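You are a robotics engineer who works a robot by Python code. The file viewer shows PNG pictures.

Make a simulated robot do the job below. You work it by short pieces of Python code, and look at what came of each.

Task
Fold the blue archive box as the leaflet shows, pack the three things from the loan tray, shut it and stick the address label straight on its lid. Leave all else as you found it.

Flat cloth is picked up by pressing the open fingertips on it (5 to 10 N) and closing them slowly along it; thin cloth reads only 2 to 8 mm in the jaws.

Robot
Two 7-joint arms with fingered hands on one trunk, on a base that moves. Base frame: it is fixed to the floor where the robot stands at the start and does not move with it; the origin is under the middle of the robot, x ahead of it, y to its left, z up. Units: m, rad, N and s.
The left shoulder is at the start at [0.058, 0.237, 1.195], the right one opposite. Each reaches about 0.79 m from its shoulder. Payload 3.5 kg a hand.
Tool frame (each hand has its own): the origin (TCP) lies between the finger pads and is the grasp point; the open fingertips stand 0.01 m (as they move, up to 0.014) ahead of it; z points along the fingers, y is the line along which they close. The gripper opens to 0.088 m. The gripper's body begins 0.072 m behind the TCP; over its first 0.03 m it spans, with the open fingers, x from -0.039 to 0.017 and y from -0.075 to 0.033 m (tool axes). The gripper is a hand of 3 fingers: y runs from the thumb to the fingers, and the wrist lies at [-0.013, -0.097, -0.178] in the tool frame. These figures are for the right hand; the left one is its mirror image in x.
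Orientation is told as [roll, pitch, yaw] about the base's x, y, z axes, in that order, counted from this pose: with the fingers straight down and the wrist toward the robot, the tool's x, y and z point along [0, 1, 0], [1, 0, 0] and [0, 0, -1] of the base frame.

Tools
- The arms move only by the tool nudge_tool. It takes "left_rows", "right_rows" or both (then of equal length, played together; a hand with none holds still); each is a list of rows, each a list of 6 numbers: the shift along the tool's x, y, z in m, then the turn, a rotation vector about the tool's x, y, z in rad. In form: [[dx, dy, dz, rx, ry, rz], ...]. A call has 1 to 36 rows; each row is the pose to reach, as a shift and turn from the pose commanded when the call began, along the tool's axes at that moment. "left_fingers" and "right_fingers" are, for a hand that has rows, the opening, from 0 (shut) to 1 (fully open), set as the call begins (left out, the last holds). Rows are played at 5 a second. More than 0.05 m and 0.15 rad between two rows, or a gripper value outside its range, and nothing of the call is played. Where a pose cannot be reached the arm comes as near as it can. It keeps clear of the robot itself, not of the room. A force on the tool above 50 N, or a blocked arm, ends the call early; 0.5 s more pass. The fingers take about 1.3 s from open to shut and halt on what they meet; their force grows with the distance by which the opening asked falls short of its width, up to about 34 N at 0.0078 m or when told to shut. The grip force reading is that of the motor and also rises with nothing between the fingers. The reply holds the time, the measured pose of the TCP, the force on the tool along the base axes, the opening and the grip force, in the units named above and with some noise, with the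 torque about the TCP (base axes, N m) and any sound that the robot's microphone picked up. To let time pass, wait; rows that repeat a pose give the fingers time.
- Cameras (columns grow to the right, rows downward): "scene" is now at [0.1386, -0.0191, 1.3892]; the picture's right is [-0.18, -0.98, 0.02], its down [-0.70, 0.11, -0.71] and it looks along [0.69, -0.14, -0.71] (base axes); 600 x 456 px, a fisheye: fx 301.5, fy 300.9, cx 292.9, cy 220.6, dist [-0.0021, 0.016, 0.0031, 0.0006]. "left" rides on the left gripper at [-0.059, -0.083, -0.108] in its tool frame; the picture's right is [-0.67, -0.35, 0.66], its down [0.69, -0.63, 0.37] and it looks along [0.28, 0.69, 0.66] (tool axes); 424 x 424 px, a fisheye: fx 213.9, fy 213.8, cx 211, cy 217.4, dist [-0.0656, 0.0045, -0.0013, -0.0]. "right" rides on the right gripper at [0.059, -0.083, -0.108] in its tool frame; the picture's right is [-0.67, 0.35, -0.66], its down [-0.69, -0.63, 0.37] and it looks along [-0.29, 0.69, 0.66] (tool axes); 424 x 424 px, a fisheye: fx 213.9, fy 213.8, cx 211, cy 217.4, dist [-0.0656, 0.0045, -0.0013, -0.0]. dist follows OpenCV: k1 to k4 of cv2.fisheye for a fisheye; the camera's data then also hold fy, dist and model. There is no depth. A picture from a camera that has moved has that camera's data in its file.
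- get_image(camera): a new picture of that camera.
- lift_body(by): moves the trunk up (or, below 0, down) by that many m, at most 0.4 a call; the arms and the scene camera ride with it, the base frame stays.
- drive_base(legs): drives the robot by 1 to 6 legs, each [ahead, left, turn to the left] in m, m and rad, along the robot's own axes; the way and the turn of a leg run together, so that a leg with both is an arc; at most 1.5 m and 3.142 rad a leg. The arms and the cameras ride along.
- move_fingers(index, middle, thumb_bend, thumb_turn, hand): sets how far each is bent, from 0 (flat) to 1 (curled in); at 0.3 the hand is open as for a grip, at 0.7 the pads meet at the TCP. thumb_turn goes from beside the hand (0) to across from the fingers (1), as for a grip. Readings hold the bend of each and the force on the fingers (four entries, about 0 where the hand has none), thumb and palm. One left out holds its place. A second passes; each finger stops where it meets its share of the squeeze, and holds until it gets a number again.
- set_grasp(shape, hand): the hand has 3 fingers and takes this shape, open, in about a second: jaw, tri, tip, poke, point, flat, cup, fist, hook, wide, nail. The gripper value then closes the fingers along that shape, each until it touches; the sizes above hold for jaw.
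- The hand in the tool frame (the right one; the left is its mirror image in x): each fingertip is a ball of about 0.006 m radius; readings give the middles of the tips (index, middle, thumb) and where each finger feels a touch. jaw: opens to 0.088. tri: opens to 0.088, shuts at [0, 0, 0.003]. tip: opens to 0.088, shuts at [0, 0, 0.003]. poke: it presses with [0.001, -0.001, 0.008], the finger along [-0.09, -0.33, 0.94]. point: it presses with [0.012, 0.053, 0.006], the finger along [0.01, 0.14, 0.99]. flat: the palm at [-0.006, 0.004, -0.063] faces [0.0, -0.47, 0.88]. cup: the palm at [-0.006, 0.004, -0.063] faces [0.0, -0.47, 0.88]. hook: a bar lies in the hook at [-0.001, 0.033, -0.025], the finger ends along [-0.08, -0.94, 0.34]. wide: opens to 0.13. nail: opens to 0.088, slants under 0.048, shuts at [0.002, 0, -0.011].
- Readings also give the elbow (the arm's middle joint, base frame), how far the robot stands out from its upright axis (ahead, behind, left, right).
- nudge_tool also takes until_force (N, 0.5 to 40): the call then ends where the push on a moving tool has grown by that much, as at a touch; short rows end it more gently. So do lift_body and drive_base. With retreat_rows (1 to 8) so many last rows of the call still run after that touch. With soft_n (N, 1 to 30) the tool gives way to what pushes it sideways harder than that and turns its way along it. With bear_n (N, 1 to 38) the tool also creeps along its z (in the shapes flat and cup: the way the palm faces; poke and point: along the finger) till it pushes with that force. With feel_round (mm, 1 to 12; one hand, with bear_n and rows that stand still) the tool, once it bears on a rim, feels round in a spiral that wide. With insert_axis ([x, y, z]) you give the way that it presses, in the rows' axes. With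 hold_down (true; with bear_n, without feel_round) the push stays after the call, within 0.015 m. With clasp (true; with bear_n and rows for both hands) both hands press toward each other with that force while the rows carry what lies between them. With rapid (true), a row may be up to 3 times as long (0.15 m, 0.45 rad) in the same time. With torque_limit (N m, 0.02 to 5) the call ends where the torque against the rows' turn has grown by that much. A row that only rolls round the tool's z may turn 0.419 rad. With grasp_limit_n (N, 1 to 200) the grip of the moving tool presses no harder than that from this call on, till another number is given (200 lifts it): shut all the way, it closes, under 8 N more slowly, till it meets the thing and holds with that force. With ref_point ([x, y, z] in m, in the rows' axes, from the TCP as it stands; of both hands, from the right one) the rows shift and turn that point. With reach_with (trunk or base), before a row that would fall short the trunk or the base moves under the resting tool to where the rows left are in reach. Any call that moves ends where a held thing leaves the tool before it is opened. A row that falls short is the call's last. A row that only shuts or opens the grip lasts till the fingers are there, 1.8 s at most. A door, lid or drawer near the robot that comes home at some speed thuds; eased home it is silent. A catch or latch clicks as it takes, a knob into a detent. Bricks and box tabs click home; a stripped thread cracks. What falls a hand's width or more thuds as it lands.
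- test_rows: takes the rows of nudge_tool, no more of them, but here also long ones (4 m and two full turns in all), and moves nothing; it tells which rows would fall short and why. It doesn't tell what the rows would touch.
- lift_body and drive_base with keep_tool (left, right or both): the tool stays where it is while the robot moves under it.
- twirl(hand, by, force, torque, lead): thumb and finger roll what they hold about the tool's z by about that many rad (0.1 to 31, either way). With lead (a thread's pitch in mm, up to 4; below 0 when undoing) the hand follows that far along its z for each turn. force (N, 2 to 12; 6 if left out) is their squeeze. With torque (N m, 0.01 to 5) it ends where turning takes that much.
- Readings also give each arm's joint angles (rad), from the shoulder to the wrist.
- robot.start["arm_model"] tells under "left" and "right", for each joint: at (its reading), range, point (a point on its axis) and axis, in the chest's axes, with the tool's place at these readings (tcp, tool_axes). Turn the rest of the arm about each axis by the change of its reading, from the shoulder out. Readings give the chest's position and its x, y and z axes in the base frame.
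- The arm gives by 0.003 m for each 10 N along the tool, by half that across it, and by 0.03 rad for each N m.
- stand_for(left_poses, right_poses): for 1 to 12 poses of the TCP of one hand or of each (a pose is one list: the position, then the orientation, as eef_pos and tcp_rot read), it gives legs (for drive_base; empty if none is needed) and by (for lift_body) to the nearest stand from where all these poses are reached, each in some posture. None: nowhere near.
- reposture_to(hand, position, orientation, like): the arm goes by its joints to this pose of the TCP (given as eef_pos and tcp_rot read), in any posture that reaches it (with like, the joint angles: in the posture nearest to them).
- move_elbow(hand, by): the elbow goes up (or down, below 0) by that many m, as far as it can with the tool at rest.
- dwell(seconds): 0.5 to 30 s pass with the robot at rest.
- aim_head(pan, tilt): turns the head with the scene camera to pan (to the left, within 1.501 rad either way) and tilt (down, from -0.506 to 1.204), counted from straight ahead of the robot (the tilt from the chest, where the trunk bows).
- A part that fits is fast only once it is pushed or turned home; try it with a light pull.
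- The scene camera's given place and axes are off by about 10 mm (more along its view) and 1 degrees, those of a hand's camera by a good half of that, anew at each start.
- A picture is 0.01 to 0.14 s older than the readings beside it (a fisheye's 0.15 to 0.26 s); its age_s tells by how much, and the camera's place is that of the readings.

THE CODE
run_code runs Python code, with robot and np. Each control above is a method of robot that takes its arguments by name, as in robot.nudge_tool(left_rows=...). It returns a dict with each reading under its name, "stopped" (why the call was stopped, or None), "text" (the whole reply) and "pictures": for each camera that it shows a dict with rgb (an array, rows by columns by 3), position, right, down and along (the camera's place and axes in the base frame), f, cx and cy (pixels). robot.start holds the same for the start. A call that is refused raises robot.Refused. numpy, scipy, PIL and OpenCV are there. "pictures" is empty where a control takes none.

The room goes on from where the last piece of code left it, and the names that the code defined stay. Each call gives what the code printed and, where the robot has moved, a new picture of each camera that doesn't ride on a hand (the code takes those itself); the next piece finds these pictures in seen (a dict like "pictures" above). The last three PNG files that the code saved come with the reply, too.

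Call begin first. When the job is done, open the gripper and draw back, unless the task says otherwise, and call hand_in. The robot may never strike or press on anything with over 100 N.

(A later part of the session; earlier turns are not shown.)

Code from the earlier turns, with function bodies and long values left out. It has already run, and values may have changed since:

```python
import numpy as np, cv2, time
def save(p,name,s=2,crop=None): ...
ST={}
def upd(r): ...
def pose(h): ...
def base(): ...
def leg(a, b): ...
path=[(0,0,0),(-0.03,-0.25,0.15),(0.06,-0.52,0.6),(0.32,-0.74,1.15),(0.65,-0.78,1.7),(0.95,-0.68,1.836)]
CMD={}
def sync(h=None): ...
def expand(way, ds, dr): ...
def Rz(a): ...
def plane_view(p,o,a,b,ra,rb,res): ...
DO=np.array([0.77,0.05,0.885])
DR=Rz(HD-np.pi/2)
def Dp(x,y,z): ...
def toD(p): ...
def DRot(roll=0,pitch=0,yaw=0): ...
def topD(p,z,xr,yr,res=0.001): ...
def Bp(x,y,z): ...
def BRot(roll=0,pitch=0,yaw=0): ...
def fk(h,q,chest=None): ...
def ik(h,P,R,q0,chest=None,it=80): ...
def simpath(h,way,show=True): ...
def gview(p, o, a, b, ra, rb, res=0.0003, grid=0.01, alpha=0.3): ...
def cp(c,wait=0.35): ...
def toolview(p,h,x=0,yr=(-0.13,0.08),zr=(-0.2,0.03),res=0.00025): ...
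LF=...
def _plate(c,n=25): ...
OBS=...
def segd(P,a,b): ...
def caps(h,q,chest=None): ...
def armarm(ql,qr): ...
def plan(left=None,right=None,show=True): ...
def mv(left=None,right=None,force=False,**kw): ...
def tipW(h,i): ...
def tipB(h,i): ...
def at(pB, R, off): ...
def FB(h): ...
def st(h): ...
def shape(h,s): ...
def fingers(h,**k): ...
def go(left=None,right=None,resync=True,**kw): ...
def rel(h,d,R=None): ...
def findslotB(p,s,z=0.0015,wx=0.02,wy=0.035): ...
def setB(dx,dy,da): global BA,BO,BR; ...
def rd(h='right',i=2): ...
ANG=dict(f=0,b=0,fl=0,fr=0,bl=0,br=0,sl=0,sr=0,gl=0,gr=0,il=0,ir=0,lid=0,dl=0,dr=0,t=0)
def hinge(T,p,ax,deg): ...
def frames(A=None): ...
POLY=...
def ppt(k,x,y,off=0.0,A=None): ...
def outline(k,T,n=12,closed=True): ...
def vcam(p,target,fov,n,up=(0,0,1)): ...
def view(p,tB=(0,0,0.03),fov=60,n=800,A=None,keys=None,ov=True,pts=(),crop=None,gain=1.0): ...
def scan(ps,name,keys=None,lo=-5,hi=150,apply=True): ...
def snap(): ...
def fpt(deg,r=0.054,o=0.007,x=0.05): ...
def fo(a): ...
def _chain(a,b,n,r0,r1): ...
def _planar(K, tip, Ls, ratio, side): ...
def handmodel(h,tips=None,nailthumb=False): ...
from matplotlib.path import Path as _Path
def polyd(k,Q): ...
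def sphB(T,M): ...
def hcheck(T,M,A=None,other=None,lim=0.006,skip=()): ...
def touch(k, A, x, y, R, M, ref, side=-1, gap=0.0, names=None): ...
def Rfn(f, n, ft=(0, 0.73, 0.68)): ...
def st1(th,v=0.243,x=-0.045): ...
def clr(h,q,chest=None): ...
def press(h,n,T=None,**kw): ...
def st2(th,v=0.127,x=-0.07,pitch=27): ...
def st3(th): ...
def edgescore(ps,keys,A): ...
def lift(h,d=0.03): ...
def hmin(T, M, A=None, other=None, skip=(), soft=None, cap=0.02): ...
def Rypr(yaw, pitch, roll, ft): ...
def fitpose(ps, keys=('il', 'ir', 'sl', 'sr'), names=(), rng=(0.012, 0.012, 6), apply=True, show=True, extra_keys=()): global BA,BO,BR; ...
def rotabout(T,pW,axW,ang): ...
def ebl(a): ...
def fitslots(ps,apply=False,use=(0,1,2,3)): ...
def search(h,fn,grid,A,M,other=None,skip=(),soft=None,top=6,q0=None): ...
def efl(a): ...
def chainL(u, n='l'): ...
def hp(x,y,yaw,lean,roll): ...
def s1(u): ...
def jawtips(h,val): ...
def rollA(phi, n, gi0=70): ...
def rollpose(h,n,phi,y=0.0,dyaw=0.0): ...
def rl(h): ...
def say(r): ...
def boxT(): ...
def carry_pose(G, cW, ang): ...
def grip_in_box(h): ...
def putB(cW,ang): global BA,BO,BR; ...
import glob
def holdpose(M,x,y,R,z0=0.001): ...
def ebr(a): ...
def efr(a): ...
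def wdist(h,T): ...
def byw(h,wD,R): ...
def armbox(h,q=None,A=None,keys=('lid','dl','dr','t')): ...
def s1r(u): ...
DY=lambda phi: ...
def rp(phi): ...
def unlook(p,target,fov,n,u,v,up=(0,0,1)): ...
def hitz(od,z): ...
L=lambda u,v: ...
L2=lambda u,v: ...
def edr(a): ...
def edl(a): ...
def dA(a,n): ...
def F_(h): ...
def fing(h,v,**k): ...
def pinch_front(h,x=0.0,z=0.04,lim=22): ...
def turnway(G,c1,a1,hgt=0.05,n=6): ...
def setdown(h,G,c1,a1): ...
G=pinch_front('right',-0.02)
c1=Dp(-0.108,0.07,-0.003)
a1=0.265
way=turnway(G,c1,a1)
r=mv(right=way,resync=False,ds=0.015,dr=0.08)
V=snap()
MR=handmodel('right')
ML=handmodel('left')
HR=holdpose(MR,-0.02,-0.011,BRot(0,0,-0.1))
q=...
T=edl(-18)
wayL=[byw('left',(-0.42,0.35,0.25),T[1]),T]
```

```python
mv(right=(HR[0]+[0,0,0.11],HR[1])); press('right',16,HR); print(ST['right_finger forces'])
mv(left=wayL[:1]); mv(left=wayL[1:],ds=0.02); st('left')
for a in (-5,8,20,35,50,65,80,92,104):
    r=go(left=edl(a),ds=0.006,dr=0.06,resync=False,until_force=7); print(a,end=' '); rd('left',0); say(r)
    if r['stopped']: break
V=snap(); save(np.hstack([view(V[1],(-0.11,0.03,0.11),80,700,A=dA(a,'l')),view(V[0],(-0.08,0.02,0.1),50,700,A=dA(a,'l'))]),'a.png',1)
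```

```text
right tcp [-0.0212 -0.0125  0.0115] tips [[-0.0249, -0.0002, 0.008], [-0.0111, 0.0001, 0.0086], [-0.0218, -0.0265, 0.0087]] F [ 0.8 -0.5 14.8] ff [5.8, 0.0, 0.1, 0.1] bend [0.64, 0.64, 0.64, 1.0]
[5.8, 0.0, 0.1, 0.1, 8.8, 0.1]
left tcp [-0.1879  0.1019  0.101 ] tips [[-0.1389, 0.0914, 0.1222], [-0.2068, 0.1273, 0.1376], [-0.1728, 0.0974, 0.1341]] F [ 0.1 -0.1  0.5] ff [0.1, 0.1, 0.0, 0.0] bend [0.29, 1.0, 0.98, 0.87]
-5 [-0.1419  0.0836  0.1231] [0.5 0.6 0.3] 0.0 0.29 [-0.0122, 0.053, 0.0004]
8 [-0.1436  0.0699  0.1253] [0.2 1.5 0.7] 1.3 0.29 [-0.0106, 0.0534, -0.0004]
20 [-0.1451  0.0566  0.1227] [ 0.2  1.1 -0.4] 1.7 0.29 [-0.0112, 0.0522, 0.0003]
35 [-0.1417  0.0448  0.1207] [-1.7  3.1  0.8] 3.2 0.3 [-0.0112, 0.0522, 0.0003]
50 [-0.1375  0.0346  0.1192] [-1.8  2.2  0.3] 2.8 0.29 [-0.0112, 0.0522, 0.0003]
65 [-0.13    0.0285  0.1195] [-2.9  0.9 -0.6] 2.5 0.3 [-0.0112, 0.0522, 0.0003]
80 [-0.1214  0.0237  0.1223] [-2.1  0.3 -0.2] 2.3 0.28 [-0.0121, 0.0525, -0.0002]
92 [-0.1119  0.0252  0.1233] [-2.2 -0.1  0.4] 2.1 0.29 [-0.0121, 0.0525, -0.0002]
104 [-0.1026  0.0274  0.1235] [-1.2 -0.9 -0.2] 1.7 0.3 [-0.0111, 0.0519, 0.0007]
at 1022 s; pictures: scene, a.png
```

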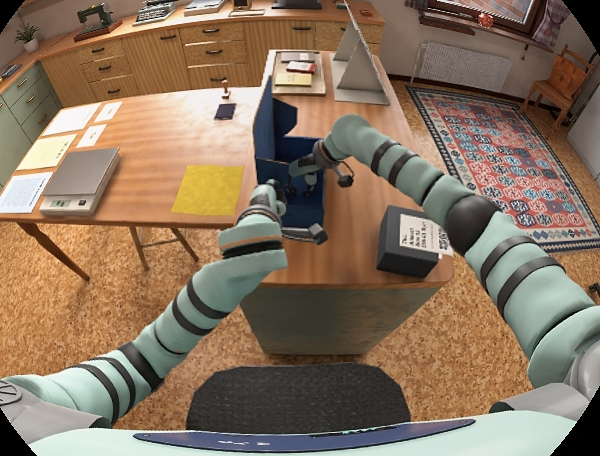

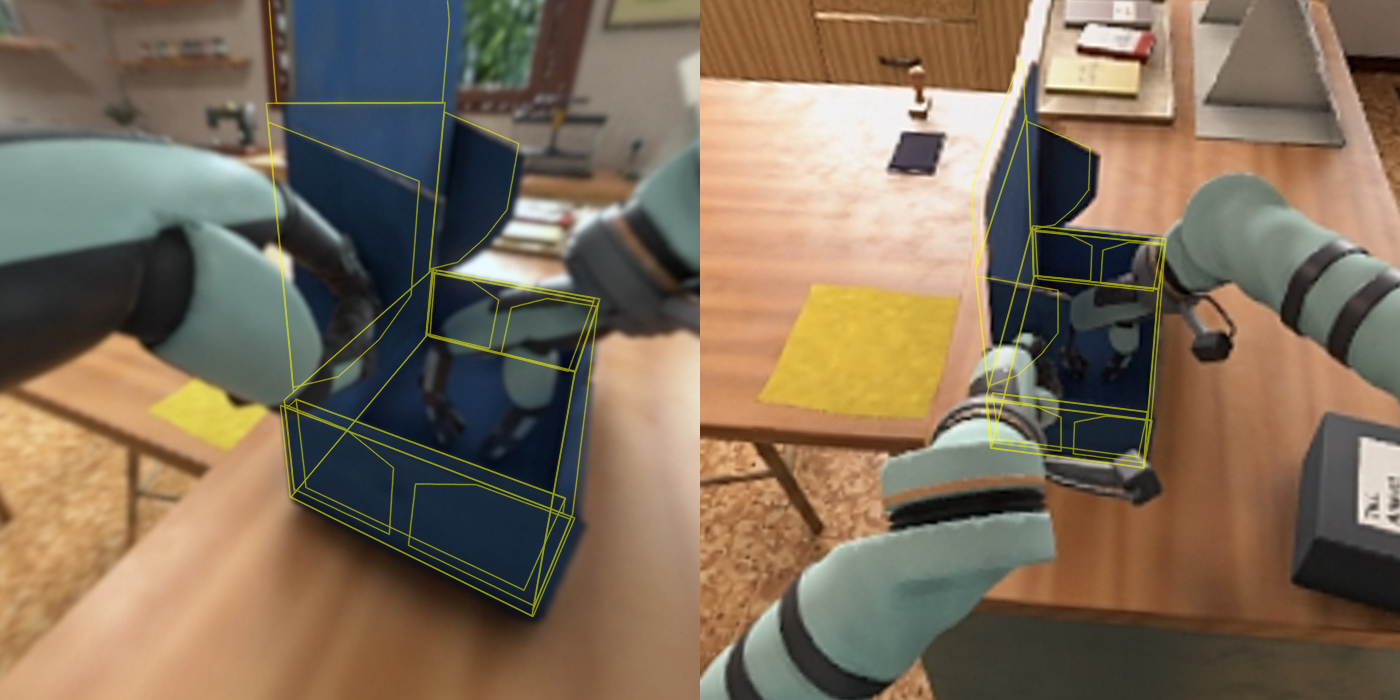

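```python
ANG['dl']=100; ANG['lid']=2
fitpose(V,keys=('gr','gl','f','dr','t','sl'),names=('lid',),rng=(0.004,0.004,3))
for a in (114,123,130,135,139):
    r=go(left=edl(a),ds=0.005,dr=0.06,resync=False,until_force=7); print(a,end=' '); rd('left',0); say(r)
    if r['stopped'] or ST['left_finger forces'][0]>5.5: break
V=snap(); save(np.hstack([view(V[1],(-0.11,0.03,0.11),80,700,A=dA(a,'l')),view(V[0],(-0.08,0.02,0.1),50,700,A=dA(a,'l'))]),'a.png',1)
go(left=[edl(x) for x in (125,110,95,80,68)],ds=0.01,dr=0.1,resync=False); rd('left',0)
V=snap(); ANG['dl']=92; scan(V,'lid',keys=['t','dr'],lo=-15,hi=15); scan(V,'dl',lo=60,hi=130)
save(np.hstack([view(V[1],(-0.11,0.03,0.11),80,700),view(V[0],(-0.05,0.02,0.12),40,700)]),'b.png',1)
```

```text
pose shift mm [-1.  -2.6] deg 0.24 {'lid': np.float64(2.9)} gain 1.09
114 [-0.0964  0.0308  0.1252] [-2.6  0.2 -0.2] 2.2 0.29 [-0.0111, 0.0519, 0.0007]
123 [-0.0899  0.0321  0.128 ] [-2.9 -0.5  0.2] 2.3 0.29 [-0.0123, 0.0521, 0.0003]
130 [-0.0844  0.0356  0.1281] [-2.6 -1.3 -0.3] 2.7 0.3 [-0.0116, 0.0519, -0.0005]
135 [-0.0809  0.0407  0.1278] [-2.  -2.3  0.2] 2.9 0.29 [-0.0112, 0.0535, -0.0001]
139 [-0.0794  0.0391  0.1264] [-3.  -0.5  0.3] 3.1 0.29 [-0.0122, 0.0528, 0.0004]
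[-0.1268  0.0286  0.1227] [0.1 0.1 0.4] 0.0 0.29 [-0.011, 0.0521, 0.0]
lid [(1.0, 1.6), (-15.0, 1.0)]
dl [(98.0, 1.32), (93.0, 1.28), (61.0, 0.86)]
at 1028 s; pictures: scene, a.png, b.png
```

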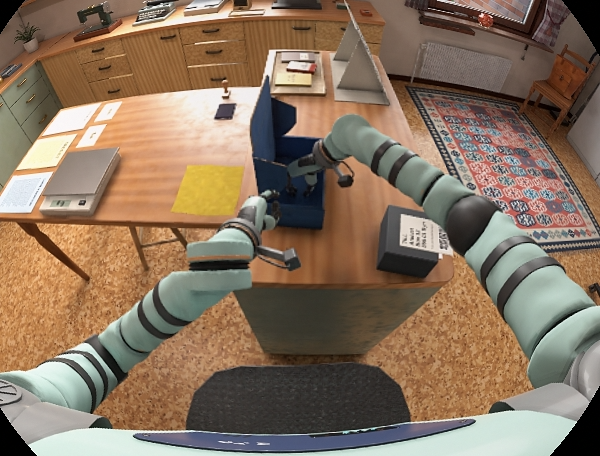

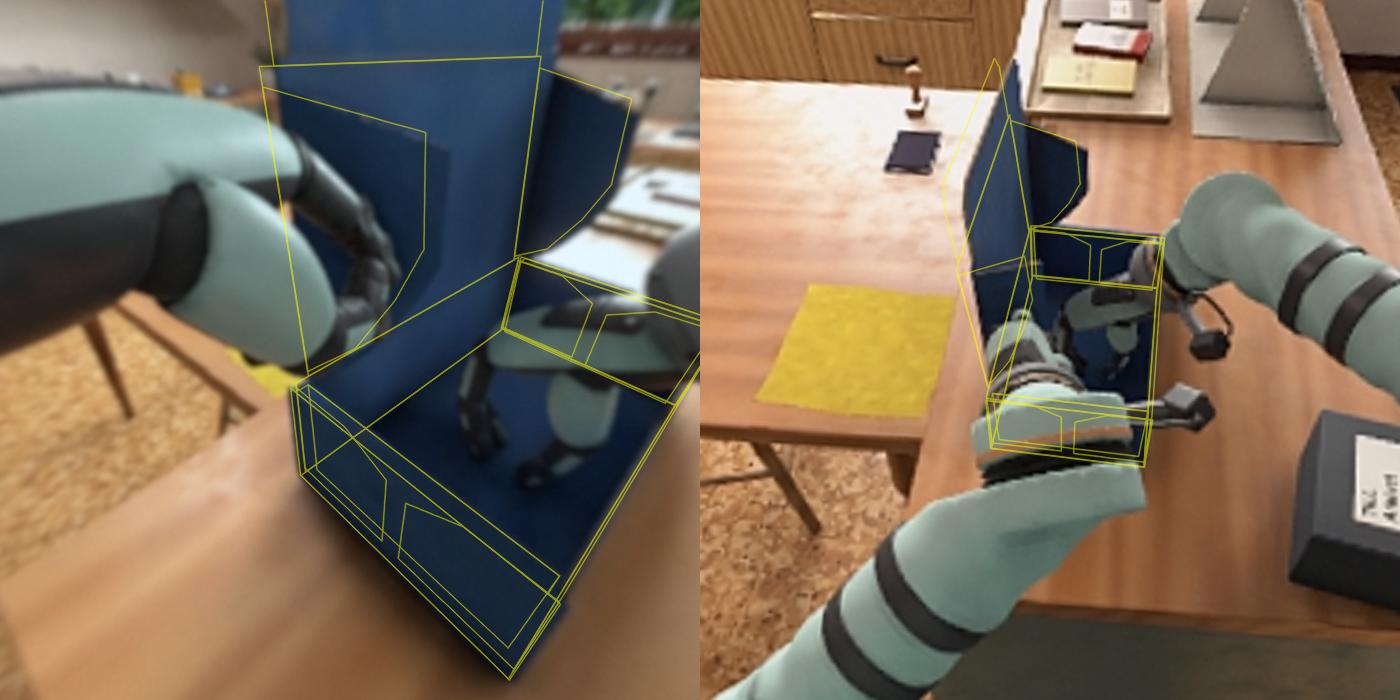

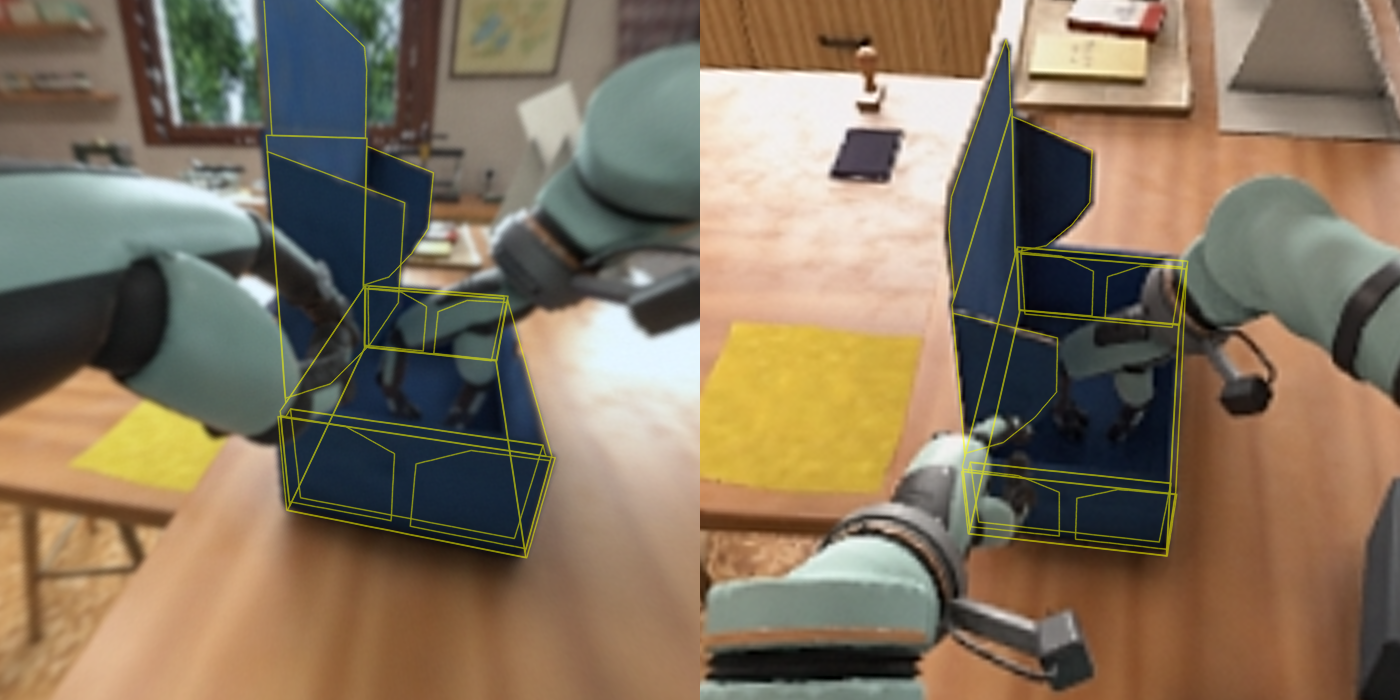

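```python
ANG['dl']=96
sync('left')
wayL=[rel('left',(-0.02,0.02,0.0),CMD['left'][1]),byw('left',(-0.43,0.30,0.24),edl(0)[1]),byw('left',(-0.39,0.44,0.32),DRot(0,-0.3,-np.pi/2))]
print([(round(float(hmin(w,ML)[0]),3),wdist('left',w)[0]) for w in expand({'left':wayL},0.03,0.1)['left']])
mv(left=wayL,ds=0.03)
lift('right',0.13)
mv(right=[byw('right',(-0.25,-0.2,0.34),DRot(0,-0.15,-np.pi/4)),byw('right',(-0.37,-0.28,0.33),DRot(0,-0.3,-np.pi/2))])
shape('left','jaw')
r=upd(robot.lift_body(by=0.125)); say(r); sync(); print(toD(pose('left')[0]),toD(pose('right')[0]),ST['trunk travel left (down, up)'],base())
print(ST['left_joint angles'],ST['right_joint angles'],[ (k,ST[k]) for k in ST if 'stands' in k or 'elbow' in k])
print(path)
```

```text
[(0.02, 0.287), (0.02, 0.272), (0.02, 0.263), (0.02, 0.259), (0.02, 0.257), (0.02, 0.257), (0.02, 0.259), (0.02, 0.263), (0.02, 0.269), (0.02, 0.277), (0.02, 0.287), (0.02, 0.298)]
[-0.2439  0.427   0.3006] [-0.2259 -0.2682  0.3106] [-0.445, 0.009] [ 0.0843 -0.0555  0.272 ]
[0.197, 1.417, -0.281, 2.225, 0.951, -1.105, 1.288] [0.314, 1.44, -0.37, 2.19, 0.984, -1.112, 1.323] [('left_elbow', [0.0131, 0.4763, 1.3285]), ('right_elbow', [0.3128, -0.5465, 1.3389]), ('stands out', [0.503, 0.261, 0.605, 0.602])]
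[(0, 0, 0), (-0.03, -0.25, 0.15), (0.06, -0.52, 0.6), (0.32, -0.74, 1.15), (0.65, -0.78, 1.7), (0.95, -0.68, 1.836)]
at 1040 s; pictures: scene
```

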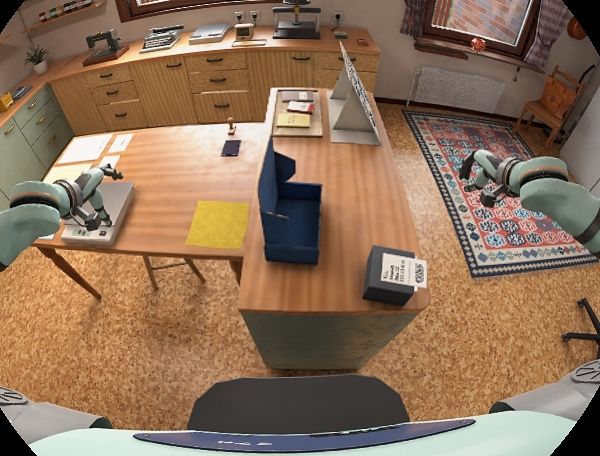

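```python
for h in ('left','right'): r=upd(robot.move_elbow(hand=h,by=-0.17)); say(r)
sync(); print(ST['left_joint angles'],ST['right_joint angles'],[ (k,ST[k]) for k in ST if 'stands' in k or 'elbow' in k])
upd(robot.aim_head(pan=-0.9,tilt=0.7)); p=cp('scene')
im=topD(p,0.0,(-1.5,2.2),(-2.4,0.6),0.004); print(im.shape); save(im,'a.png',1)
```

```text
[0.148, 0.749, 0.152, 2.222, 1.094, -1.648, 0.864] [0.208, 0.791, 0.113, 2.185, 1.103, -1.653, 0.923] [('left_elbow', [0.0448, 0.3945, 1.1631]), ('right_elbow', [0.3024, -0.4673, 1.1747]), ('stands out', [0.503, 0.261, 0.522, 0.529])]
(750, 925, 3)
at 1046 s; pictures: scene, a.png
```

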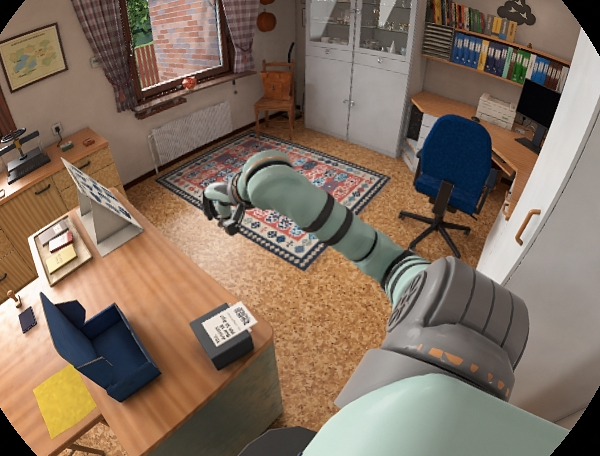

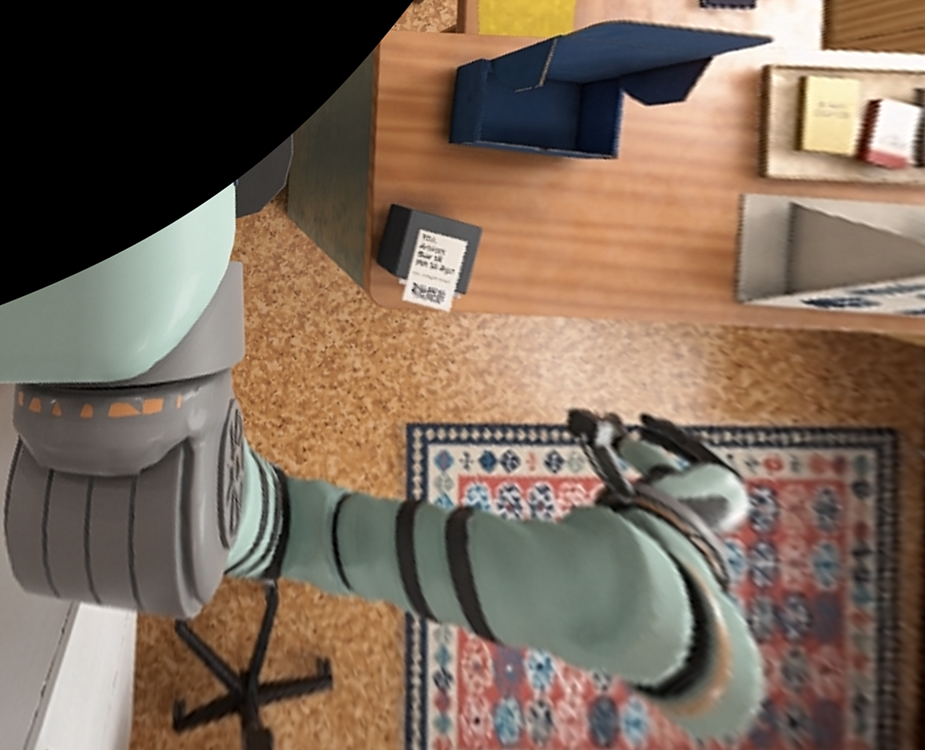

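```python
src='''
def W2(x,y,hd): P=Dp(x,y,0); return (float(P[0]),float(P[1]),float(hd+0.265))
def baseD(): b=base(); return np.r_[toD(np.r_[b[:2],0.885])[:2],b[2]-0.265].round(3)
FOOT=np.array([(0.30,0.2),(0.22,0.31),(-0.15,0.31),(-0.23,0.22),(-0.23,-0.22),(-0.15,-0.31),(0.22,-0.31),(0.30,-0.2)])
FOOT=np.vstack([np.linspace(FOOT[i],FOOT[(i+1)%8],8) for i in range(8)])
FURN=[np.array([(-0.345,-0.275),(0.745,-0.33),(0.785,0.18),(-0.335,0.21)]),np.array([(-0.055,0.2),(0.62,0.19),(0.67,1.3),(-0.03,1.3)]),np.array([(1.58,-0.7),(2.2,-0.7),(2.2,1.6),(1.66,1.6)])]
def arcposes(a,l,n=12):
    out=[]; x,y,h=a
    for i in range(n):
        hm=h+l[2]/n/2; x+=(np.cos(hm)*l[0]-np.sin(hm)*l[1])/n; y+=(np.sin(hm)*l[0]+np.cos(hm)*l[1])/n; h+=l[2]/n; out.append((x,y,h))
    return out
def drivecheck(ps,carry=0.0):
    b0=base(); cs=[c for h in ('left','right') for c in caps(h,ST[h+'_joint angles'])]+[(pose(h)[0],pose(h)[0]+[0,0,1e-3],0.015+carry) for h in ('left','right')]
    T_=frames(); obs=dict(OBS); obs['box']=np.vstack([outline(k,T_,8) for k in POLY]); a=b0; out=[]
    for g in ps:
        l=leg(a,g); m={k:9 for k in list(obs)+['base']}
        for x,y,h in arcposes(a,l):
            R=Rz(h-b0[2]); f=lambda p:R@(p-[b0[0],b0[1],0])+[x,y,0]
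            for k,P in obs.items(): m[k]=min(m[k],min(segd(P,f(p),f(q)).min()-r for p,q,r in cs))
            F=(np.c_[FOOT@Rz(h)[:2,:2].T+[x,y],np.full(len(FOOT),0.885)]-DO)@DR
            for Q in FURN:
                d=np.min([segd(F[:,:2],Q[i],Q[(i+1)%4]) for i in range(4)],axis=0); d[_Path(Q).contains_points(F[:,:2])]*=-1; m['base']=min(m['base'],d.min())
        out.append({k:round(float(v),3) for k,v in m.items()}); a=g
    return out
def drive(ps,**kw):
    a=base(); L=[]
    for g in ps: L.append(leg(a,g)); a=g
    r=upd(robot.drive_base(legs=L,**kw)); sync(); say(r); print('base D',baseD(),r['stopped']); return r
'''
open('h27.py','w').write(src); exec(src)
upd(robot.aim_head(pan=0,tilt=0.9))
ps=[(-0.02,-0.22,0.265),path[2],path[3],path[4],W2(-0.03,-0.68,np.pi/2)]
for x in drivecheck(ps): print(x)
```

```text
{'leaflet': 0.535, 'holder': 0.227, 'box': 0.238, 'base': 0.058}
{'leaflet': 0.677, 'holder': 0.295, 'box': 0.245, 'base': 0.184}
{'leaflet': 0.498, 'holder': 0.349, 'box': 0.342, 'base': 0.174}
{'leaflet': 0.296, 'holder': 0.333, 'box': 0.413, 'base': 0.173}
{'leaflet': 0.084, 'holder': 0.211, 'box': 0.356, 'base': 0.079}
at 1050 s; pictures: scene
```

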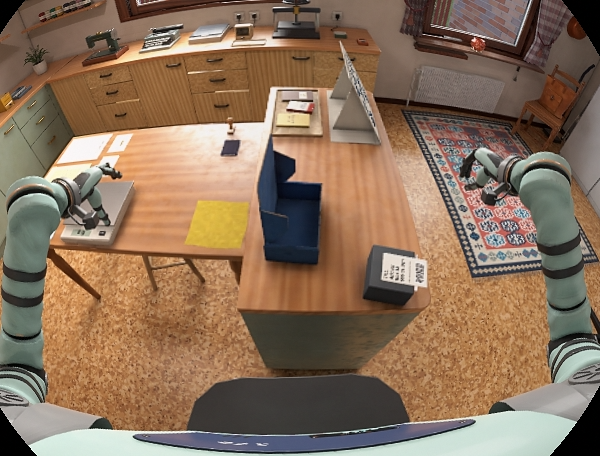

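```python
ps[-1]=W2(-0.08,-0.66,np.pi/2); print(drivecheck(ps)[-1])
r=drive(ps)
V=snap(); fitpose(V[:1],keys=('gr','gl','f','dr','dl','t'),names=('lid',),rng=(0.008,0.008,3),apply=False)
save(view(V[0],(0,0,0.08),50,800),'a.png',1)
```

```text
{'leaflet': 0.07, 'holder': 0.22, 'box': 0.368, 'base': 0.061}
base D [-0.084 -0.683  1.551] None
pose shift mm [-2.4  8.9] deg -1.44 {'lid': np.float64(0.5)} gain 1.05
at 1061 s; pictures: scene, a.png
```

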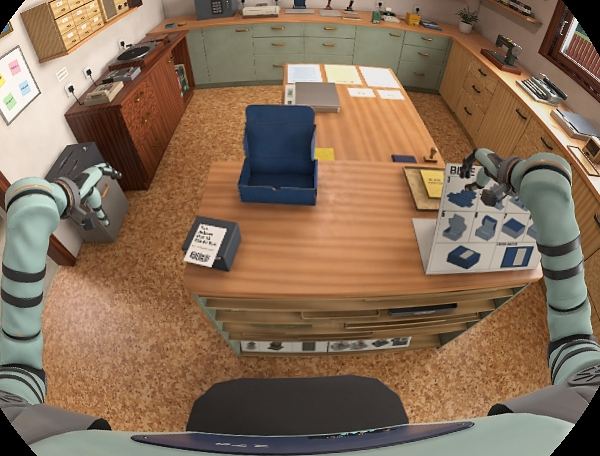

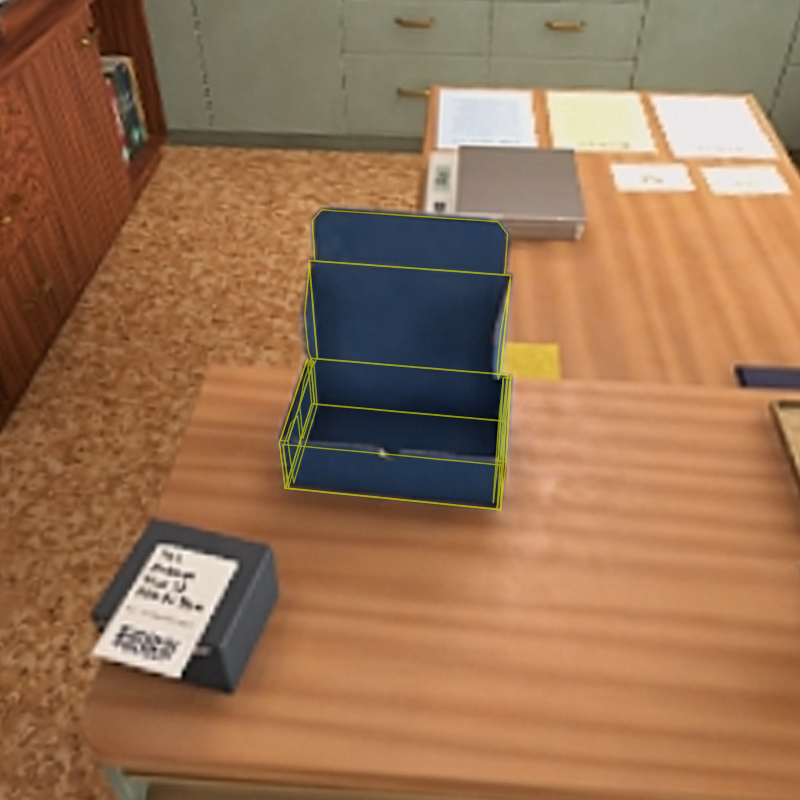

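```python
print(LF, [toD(x) for x in LF]); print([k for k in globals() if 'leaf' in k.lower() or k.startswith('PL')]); print(glob.glob('*.png'))
print(wdist('right',pose('right')))
c=np.mean(LF,axis=0); a=LF[1]-LF[0]; b=LF[3]-LF[0]
im=plane_view(V[2],LF[0],a/np.linalg.norm(a),b/np.linalg.norm(b),(-0.02,np.linalg.norm(a)+0.02),(-0.02,np.linalg.norm(b)+0.02),0.0005); save(im,'a.png',1)
```

```text
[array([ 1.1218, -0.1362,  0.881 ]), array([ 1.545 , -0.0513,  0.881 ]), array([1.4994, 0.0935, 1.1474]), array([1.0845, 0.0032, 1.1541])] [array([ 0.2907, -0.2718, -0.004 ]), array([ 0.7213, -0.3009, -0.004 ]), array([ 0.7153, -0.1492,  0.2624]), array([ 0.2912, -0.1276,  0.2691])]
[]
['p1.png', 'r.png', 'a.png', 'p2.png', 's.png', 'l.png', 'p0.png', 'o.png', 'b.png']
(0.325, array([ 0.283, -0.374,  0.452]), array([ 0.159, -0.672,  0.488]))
at 1061 s; pictures: a.png
```

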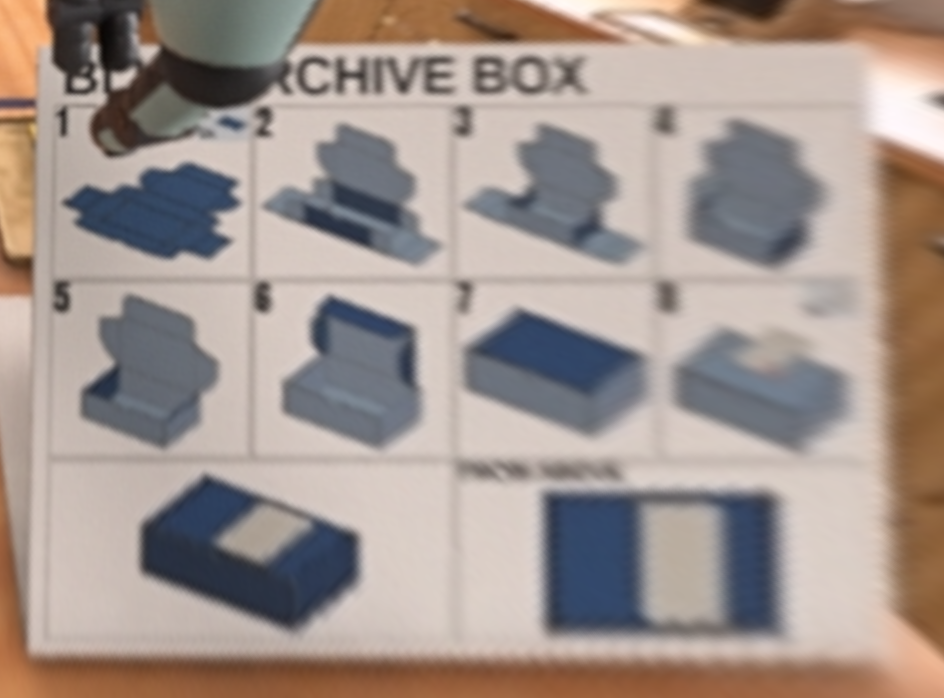

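```python
mv(right=byw('right',(0.02,-0.37,0.47),DRot(0,-0.15,0)),left=byw('left',(-0.45,-0.40,0.45),DRot(0,-0.3,0)))
print(drivecheck([W2(-0.08,-0.625,np.pi/2-0.03)]))
drive([W2(-0.08,-0.625,np.pi/2-0.03)])
r=upd(robot.lift_body(by=-0.14)); sync(); print(toD(pose('left')[0]),toD(pose('right')[0]),wdist('right',pose('right')))
mv(right=(Bp(0.0,-0.10,0.13),BRot(0,0,0)),rf=0.4)
V=snap(); fitpose(V,keys=('gr','gl','f','dr','dl','t'),names=('lid',),rng=(0.006,0.006,2))
save(np.hstack([view(V[2],(0,0,0.06),100,700),view(V[0],(0,0,0.08),50,700)]),'a.png',1)
```

```text
[{'leaflet': 0.214, 'holder': 0.231, 'box': 0.274, 'base': 0.032}]
base D [-0.078 -0.621  1.541] None
[-0.4312 -0.1974  0.1696] [ 0.0098 -0.1912  0.1706] (0.309, array([ 0.022, -0.314,  0.332]), array([ 0.158, -0.591,  0.348]))
pose shift mm [-0.9  8.6] deg -1.53 {'lid': np.float64(4.0)} gain 1.06
at 1073 s; pictures: scene, a.png
```

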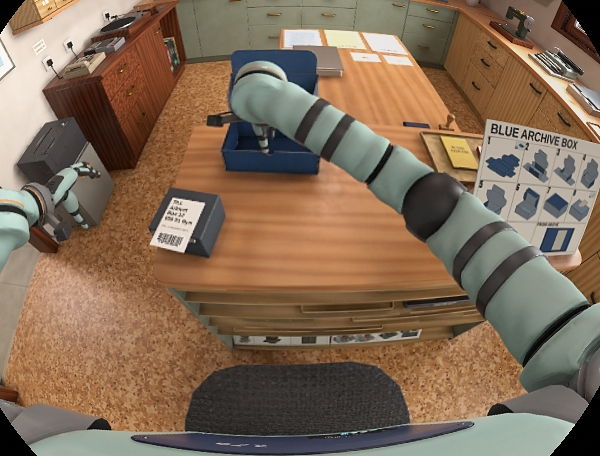

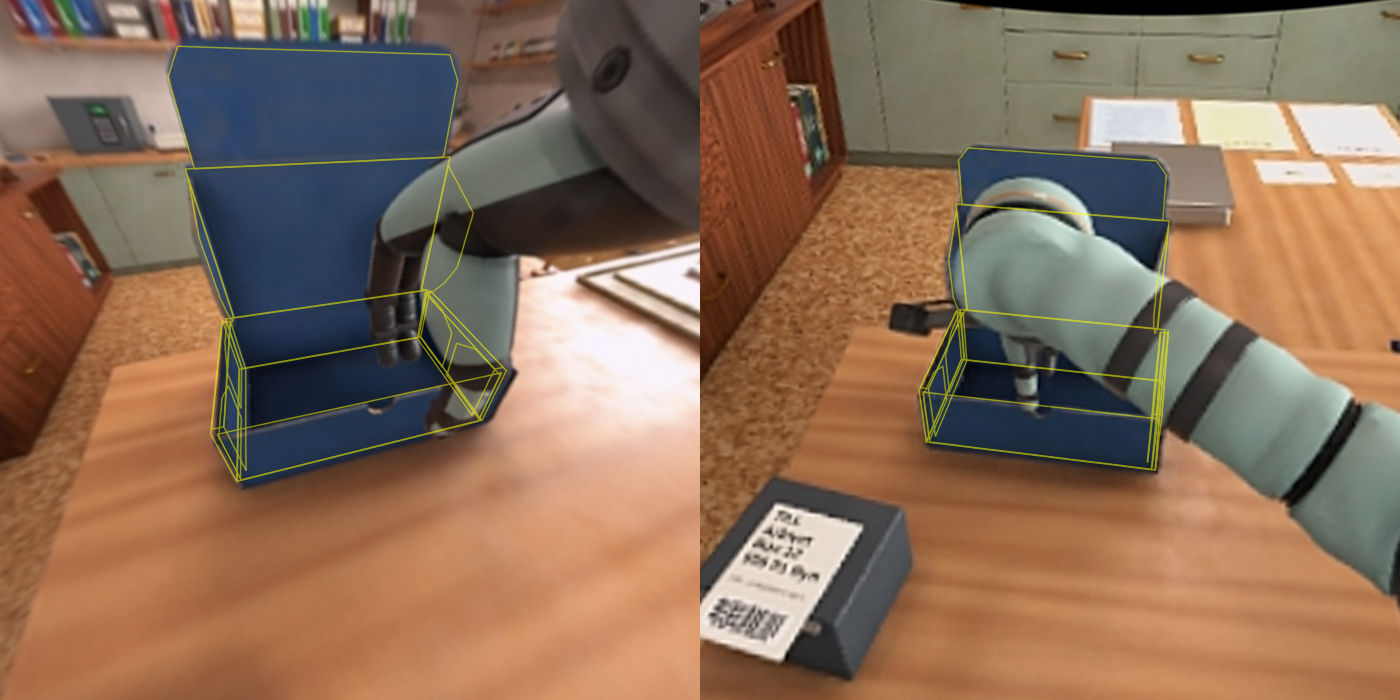

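```python
G=pinch_front('right',0.0); st('right')
c1=Dp(-0.01,-0.115,-0.003); a1=0.265-0.03
way=turnway(G,c1,a1,hgt=0.05,n=4); plan(right=way)
r=mv(right=way,resync=False,ds=0.015,dr=0.08); say(r); rl('right')
setdown('right',G,c1,a1)
V=snap(); fitpose(V,keys=('gr','gl','f','dr','dl','t'),names=('lid',),rng=(0.006,0.006,3))
save(np.hstack([view(V[2],(0,0,0.06),110,700),view(V[1],(0,0,0.08),50,700)]),'a.png',1)
```

```text
0.0005 tips [[-0.005, 0.036], [0.009, 0.038], [0.0, 0.038]] F [ 0.2  0.4 -0.9] ff [13.8  6.3 20.1] 22.0
right tcp [ 0.0006 -0.0644  0.0398] tips [[-0.0048, -0.0631, 0.036], [0.0085, -0.0628, 0.0379], [0.0003, -0.0727, 0.0376]] F [ 0.2  0.4 -0.9] ff [13.8, 6.3, 0.0, 0.0] bend [0.71, 0.72, 0.68, 1.0]
right {'ik': 0.0, 'leaflet': 0.125, 'holder': 0.098, 'table': 0.114} q [ 0.72  0.37 -0.72  2.03  1.07 -2.3   1.84] elbow [ 0.39 -0.41  0.14]
arm-arm 0.249
0.0004 tips [[0.116, 0.087], [0.13, 0.088], [0.123, 0.088]] F [-0.2 -0.9 -0.8] ff [13.5  8.9 22.2] 21.8
down at -0.0013 [-0.4  0.6  1.5]
pose shift mm [ 5.6 -4.3] deg -0.42 {'lid': np.float64(2.4)} gain 1.11
at 1095 s; pictures: scene, a.png
```

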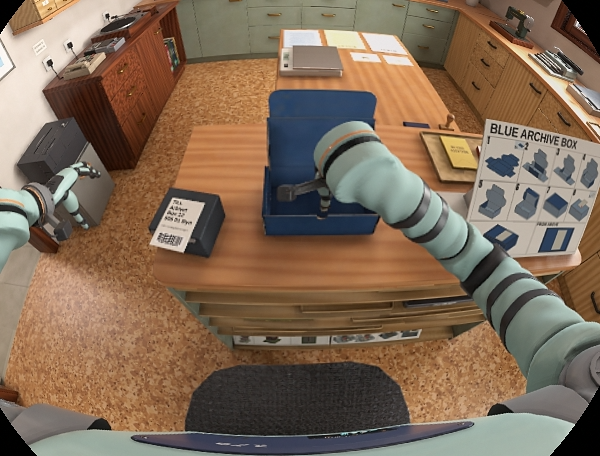

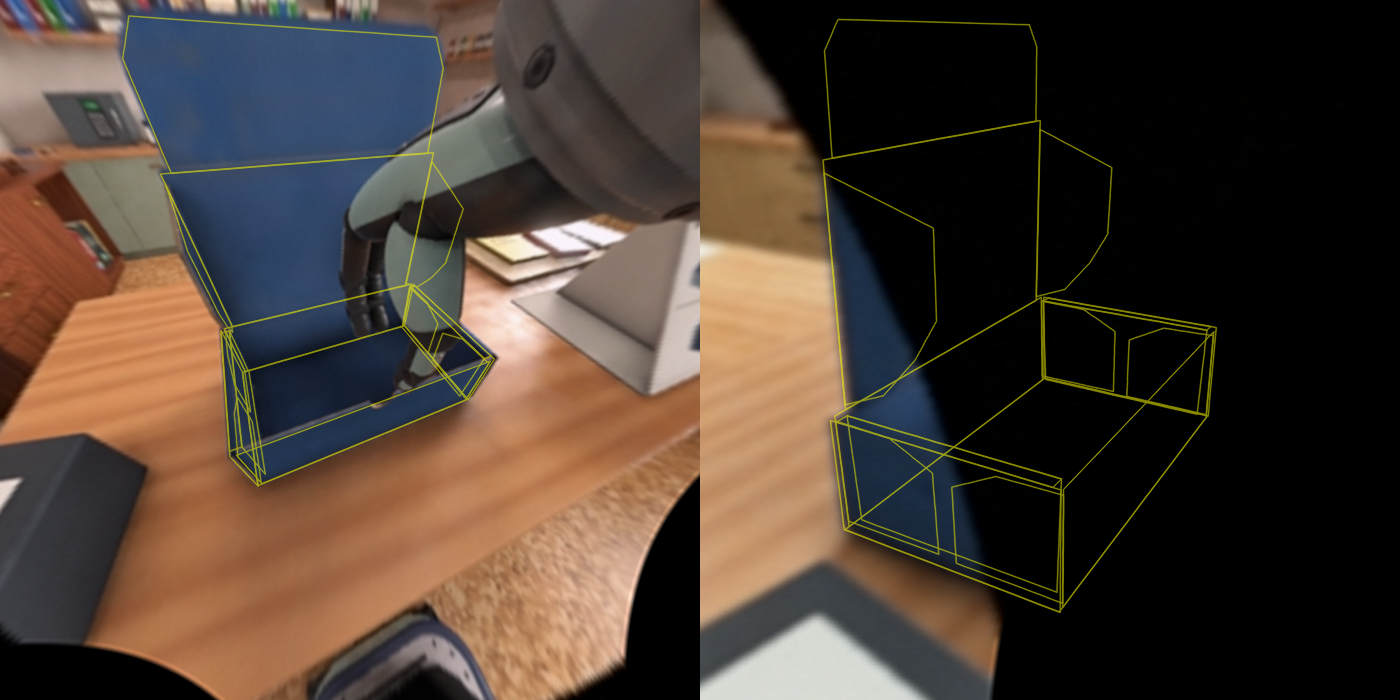

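```python
r=upd(robot.lift_body(by=0.14)); sync()
def travel():
    b=base(); R=Rz(b[2]); o=np.array([b[0],b[1],0.885]); out={}
    for h,s in (('left',1),('right',-1)):
        Rt=Rz(b[2]-0.265)@DRot(0,-0.15,-np.pi/2); w=o+R@np.array([0.30,s*0.2,0.49]); out[h]=(w-Rt@np.array([s*0.013,-0.097,-0.178]),Rt)
    return out
Tv=travel(); plan(**Tv); mv(**Tv); print(toD(pose('left')[0]),toD(pose('right')[0]),ST['stands out'],ST['left_joint angles'],ST['right_joint angles'])
ps=[W2(-0.08,-0.86,np.pi/2),W2(0.75,-0.92,np.pi/2)]
print(drivecheck(ps))
```

```text
left {'ik': 0.0, 'leaflet': 0.52, 'holder': 0.291, 'table': 0.368} q [ 0.79  0.96 -0.63  2.33  1.34 -2.05  1.84] elbow [-0.51 -0.3   0.39]
right {'ik': 0.0, 'leaflet': 0.203, 'holder': 0.32, 'table': 0.247} q [ 0.53  0.48 -0.23  2.33  1.31 -2.5   1.6 ] elbow [ 0.3  -0.31  0.28]
arm-arm 0.218
[-0.2516 -0.1955  0.328 ] [ 0.1228 -0.2067  0.3325] [0.486, 0.246, 0.528, 0.415] [0.782, 0.979, -0.628, 2.356, 1.34, -2.053, 1.848] [0.532, 0.447, -0.201, 2.346, 1.361, -2.583, 1.635]
[{'leaflet': 0.191, 'holder': 0.238, 'box': 0.17, 'base': 0.048}, {'leaflet': 0.302, 'holder': 0.317, 'box': 0.359, 'base': 0.263}]
at 1101 s; pictures: scene
```

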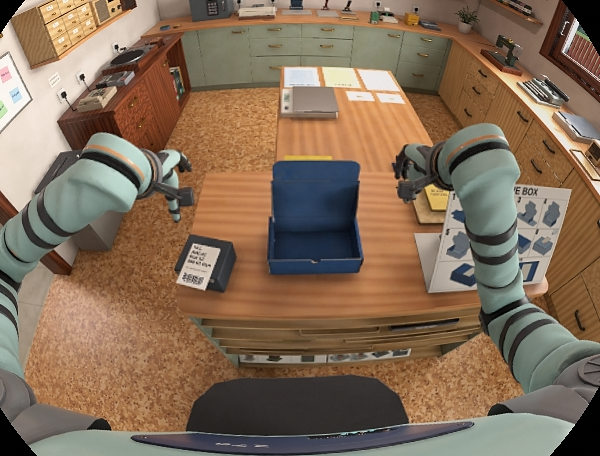

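```python
r=drive(ps)
upd(robot.aim_head(pan=-0.6,tilt=0.85)); p=cp('scene')
def floormap(p,z,xr,yr,res=0.003,g=0.2):
    im=plane_view(p,np.r_[DO[:2],z],DR[:,0],DR[:,1],xr,yr,res).copy()
    for x in np.arange(np.ceil(xr[0]/g)*g,xr[1],g):
        j=int(round((x-xr[0])/res)); cv2.line(im,(j,0),(j,im.shape[0]),(255,255,0),1); cv2.putText(im,'%.2f'%x,(j+2,12),0,0.4,(255,255,255),1)
    for y in np.arange(np.ceil(yr[0]/g)*g,yr[1],g):
        i=int(round((yr[1]-y)/res)); cv2.line(im,(0,i),(im.shape[1],i),(255,255,0),1); cv2.putText(im,'%.2f'%y,(2,i-2),0,0.4,(255,255,255),1)
    return im
save(floormap(p,0.0,(0.2,2.4),(-1.4,1.0)),'a.png',1)
```

```text
base D [ 0.717 -0.925  1.567] None
at 1111 s; pictures: scene, a.png
```

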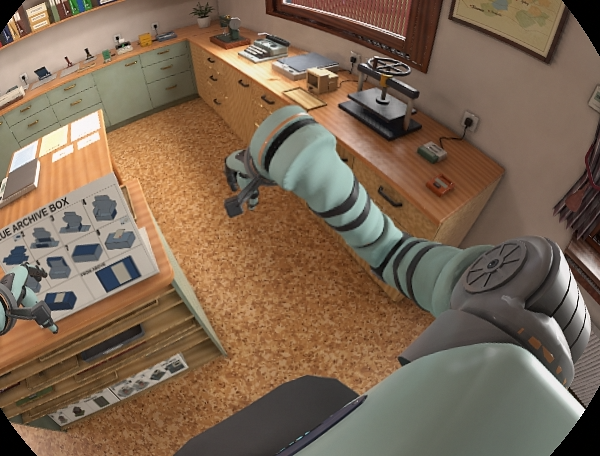

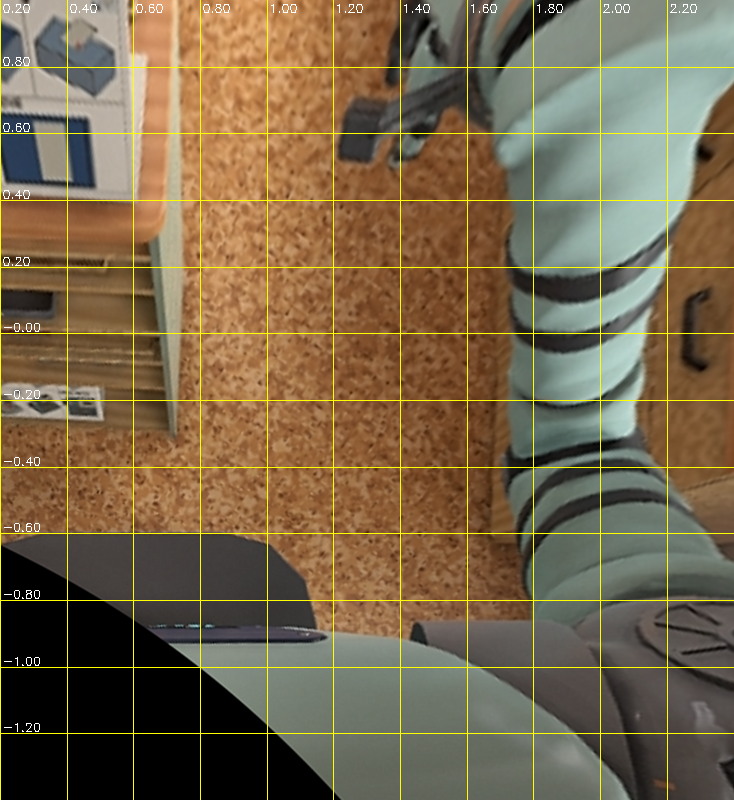

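```python
FURN[0]=np.array([(-0.345,-0.275),(0.735,-0.33),(0.765,0.18),(-0.335,0.21)]); FURN[2]=np.array([(1.60,-0.66),(2.2,-0.66),(2.2,1.6),(1.68,1.6)])
upd(robot.aim_head(pan=0,tilt=0.9))
PIN=[W2(1.15,-0.85,np.pi/2+0.1),W2(1.19,-0.35,np.pi/2+0.35),W2(1.19,0.14,np.pi-0.6),W2(1.17,0.15,np.pi-0.03)]
for x in drivecheck(PIN): print(x)
```

```text
{'leaflet': 0.302, 'holder': 0.719, 'box': 0.586, 'base': 0.158}
{'leaflet': 0.134, 'holder': 0.912, 'box': 0.606, 'base': 0.073}
{'leaflet': 0.086, 'holder': 0.919, 'box': 0.61, 'base': 0.051}
{'leaflet': 0.091, 'holder': 0.964, 'box': 0.63, 'base': 0.066}
at 1115 s; pictures: scene
```

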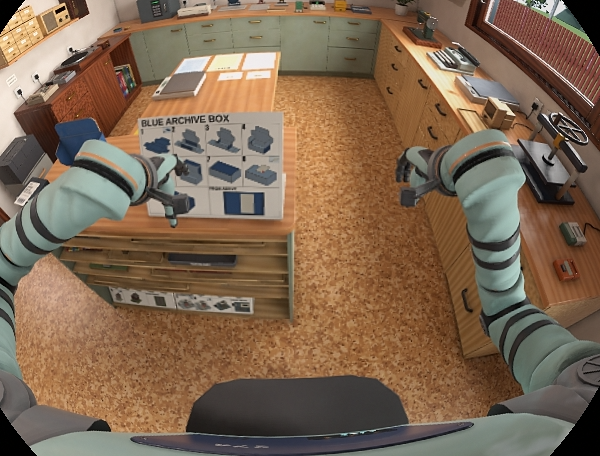

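```python
def drivelegs(ps,carry=0.0,minb=0.025):
    for g in ps:
        c=drivecheck([g],carry)[0]
        if c['base']<minb or min(c['leaflet'],c['box'],c['holder'])<0.03: print('refused',c); return False
        r=drive([g])
        if r['stopped']: return False
    return True
drivelegs(PIN)
V=snap(); save(V[0],'a.png',2)
```

```text
base D [ 1.157 -0.851  1.664] None
base D [ 1.191 -0.35   1.919] None
base D [1.178 0.145 2.579] None
base D [ 1.174  0.153 -3.17 ] None
at 1130 s; pictures: scene, a.png
```

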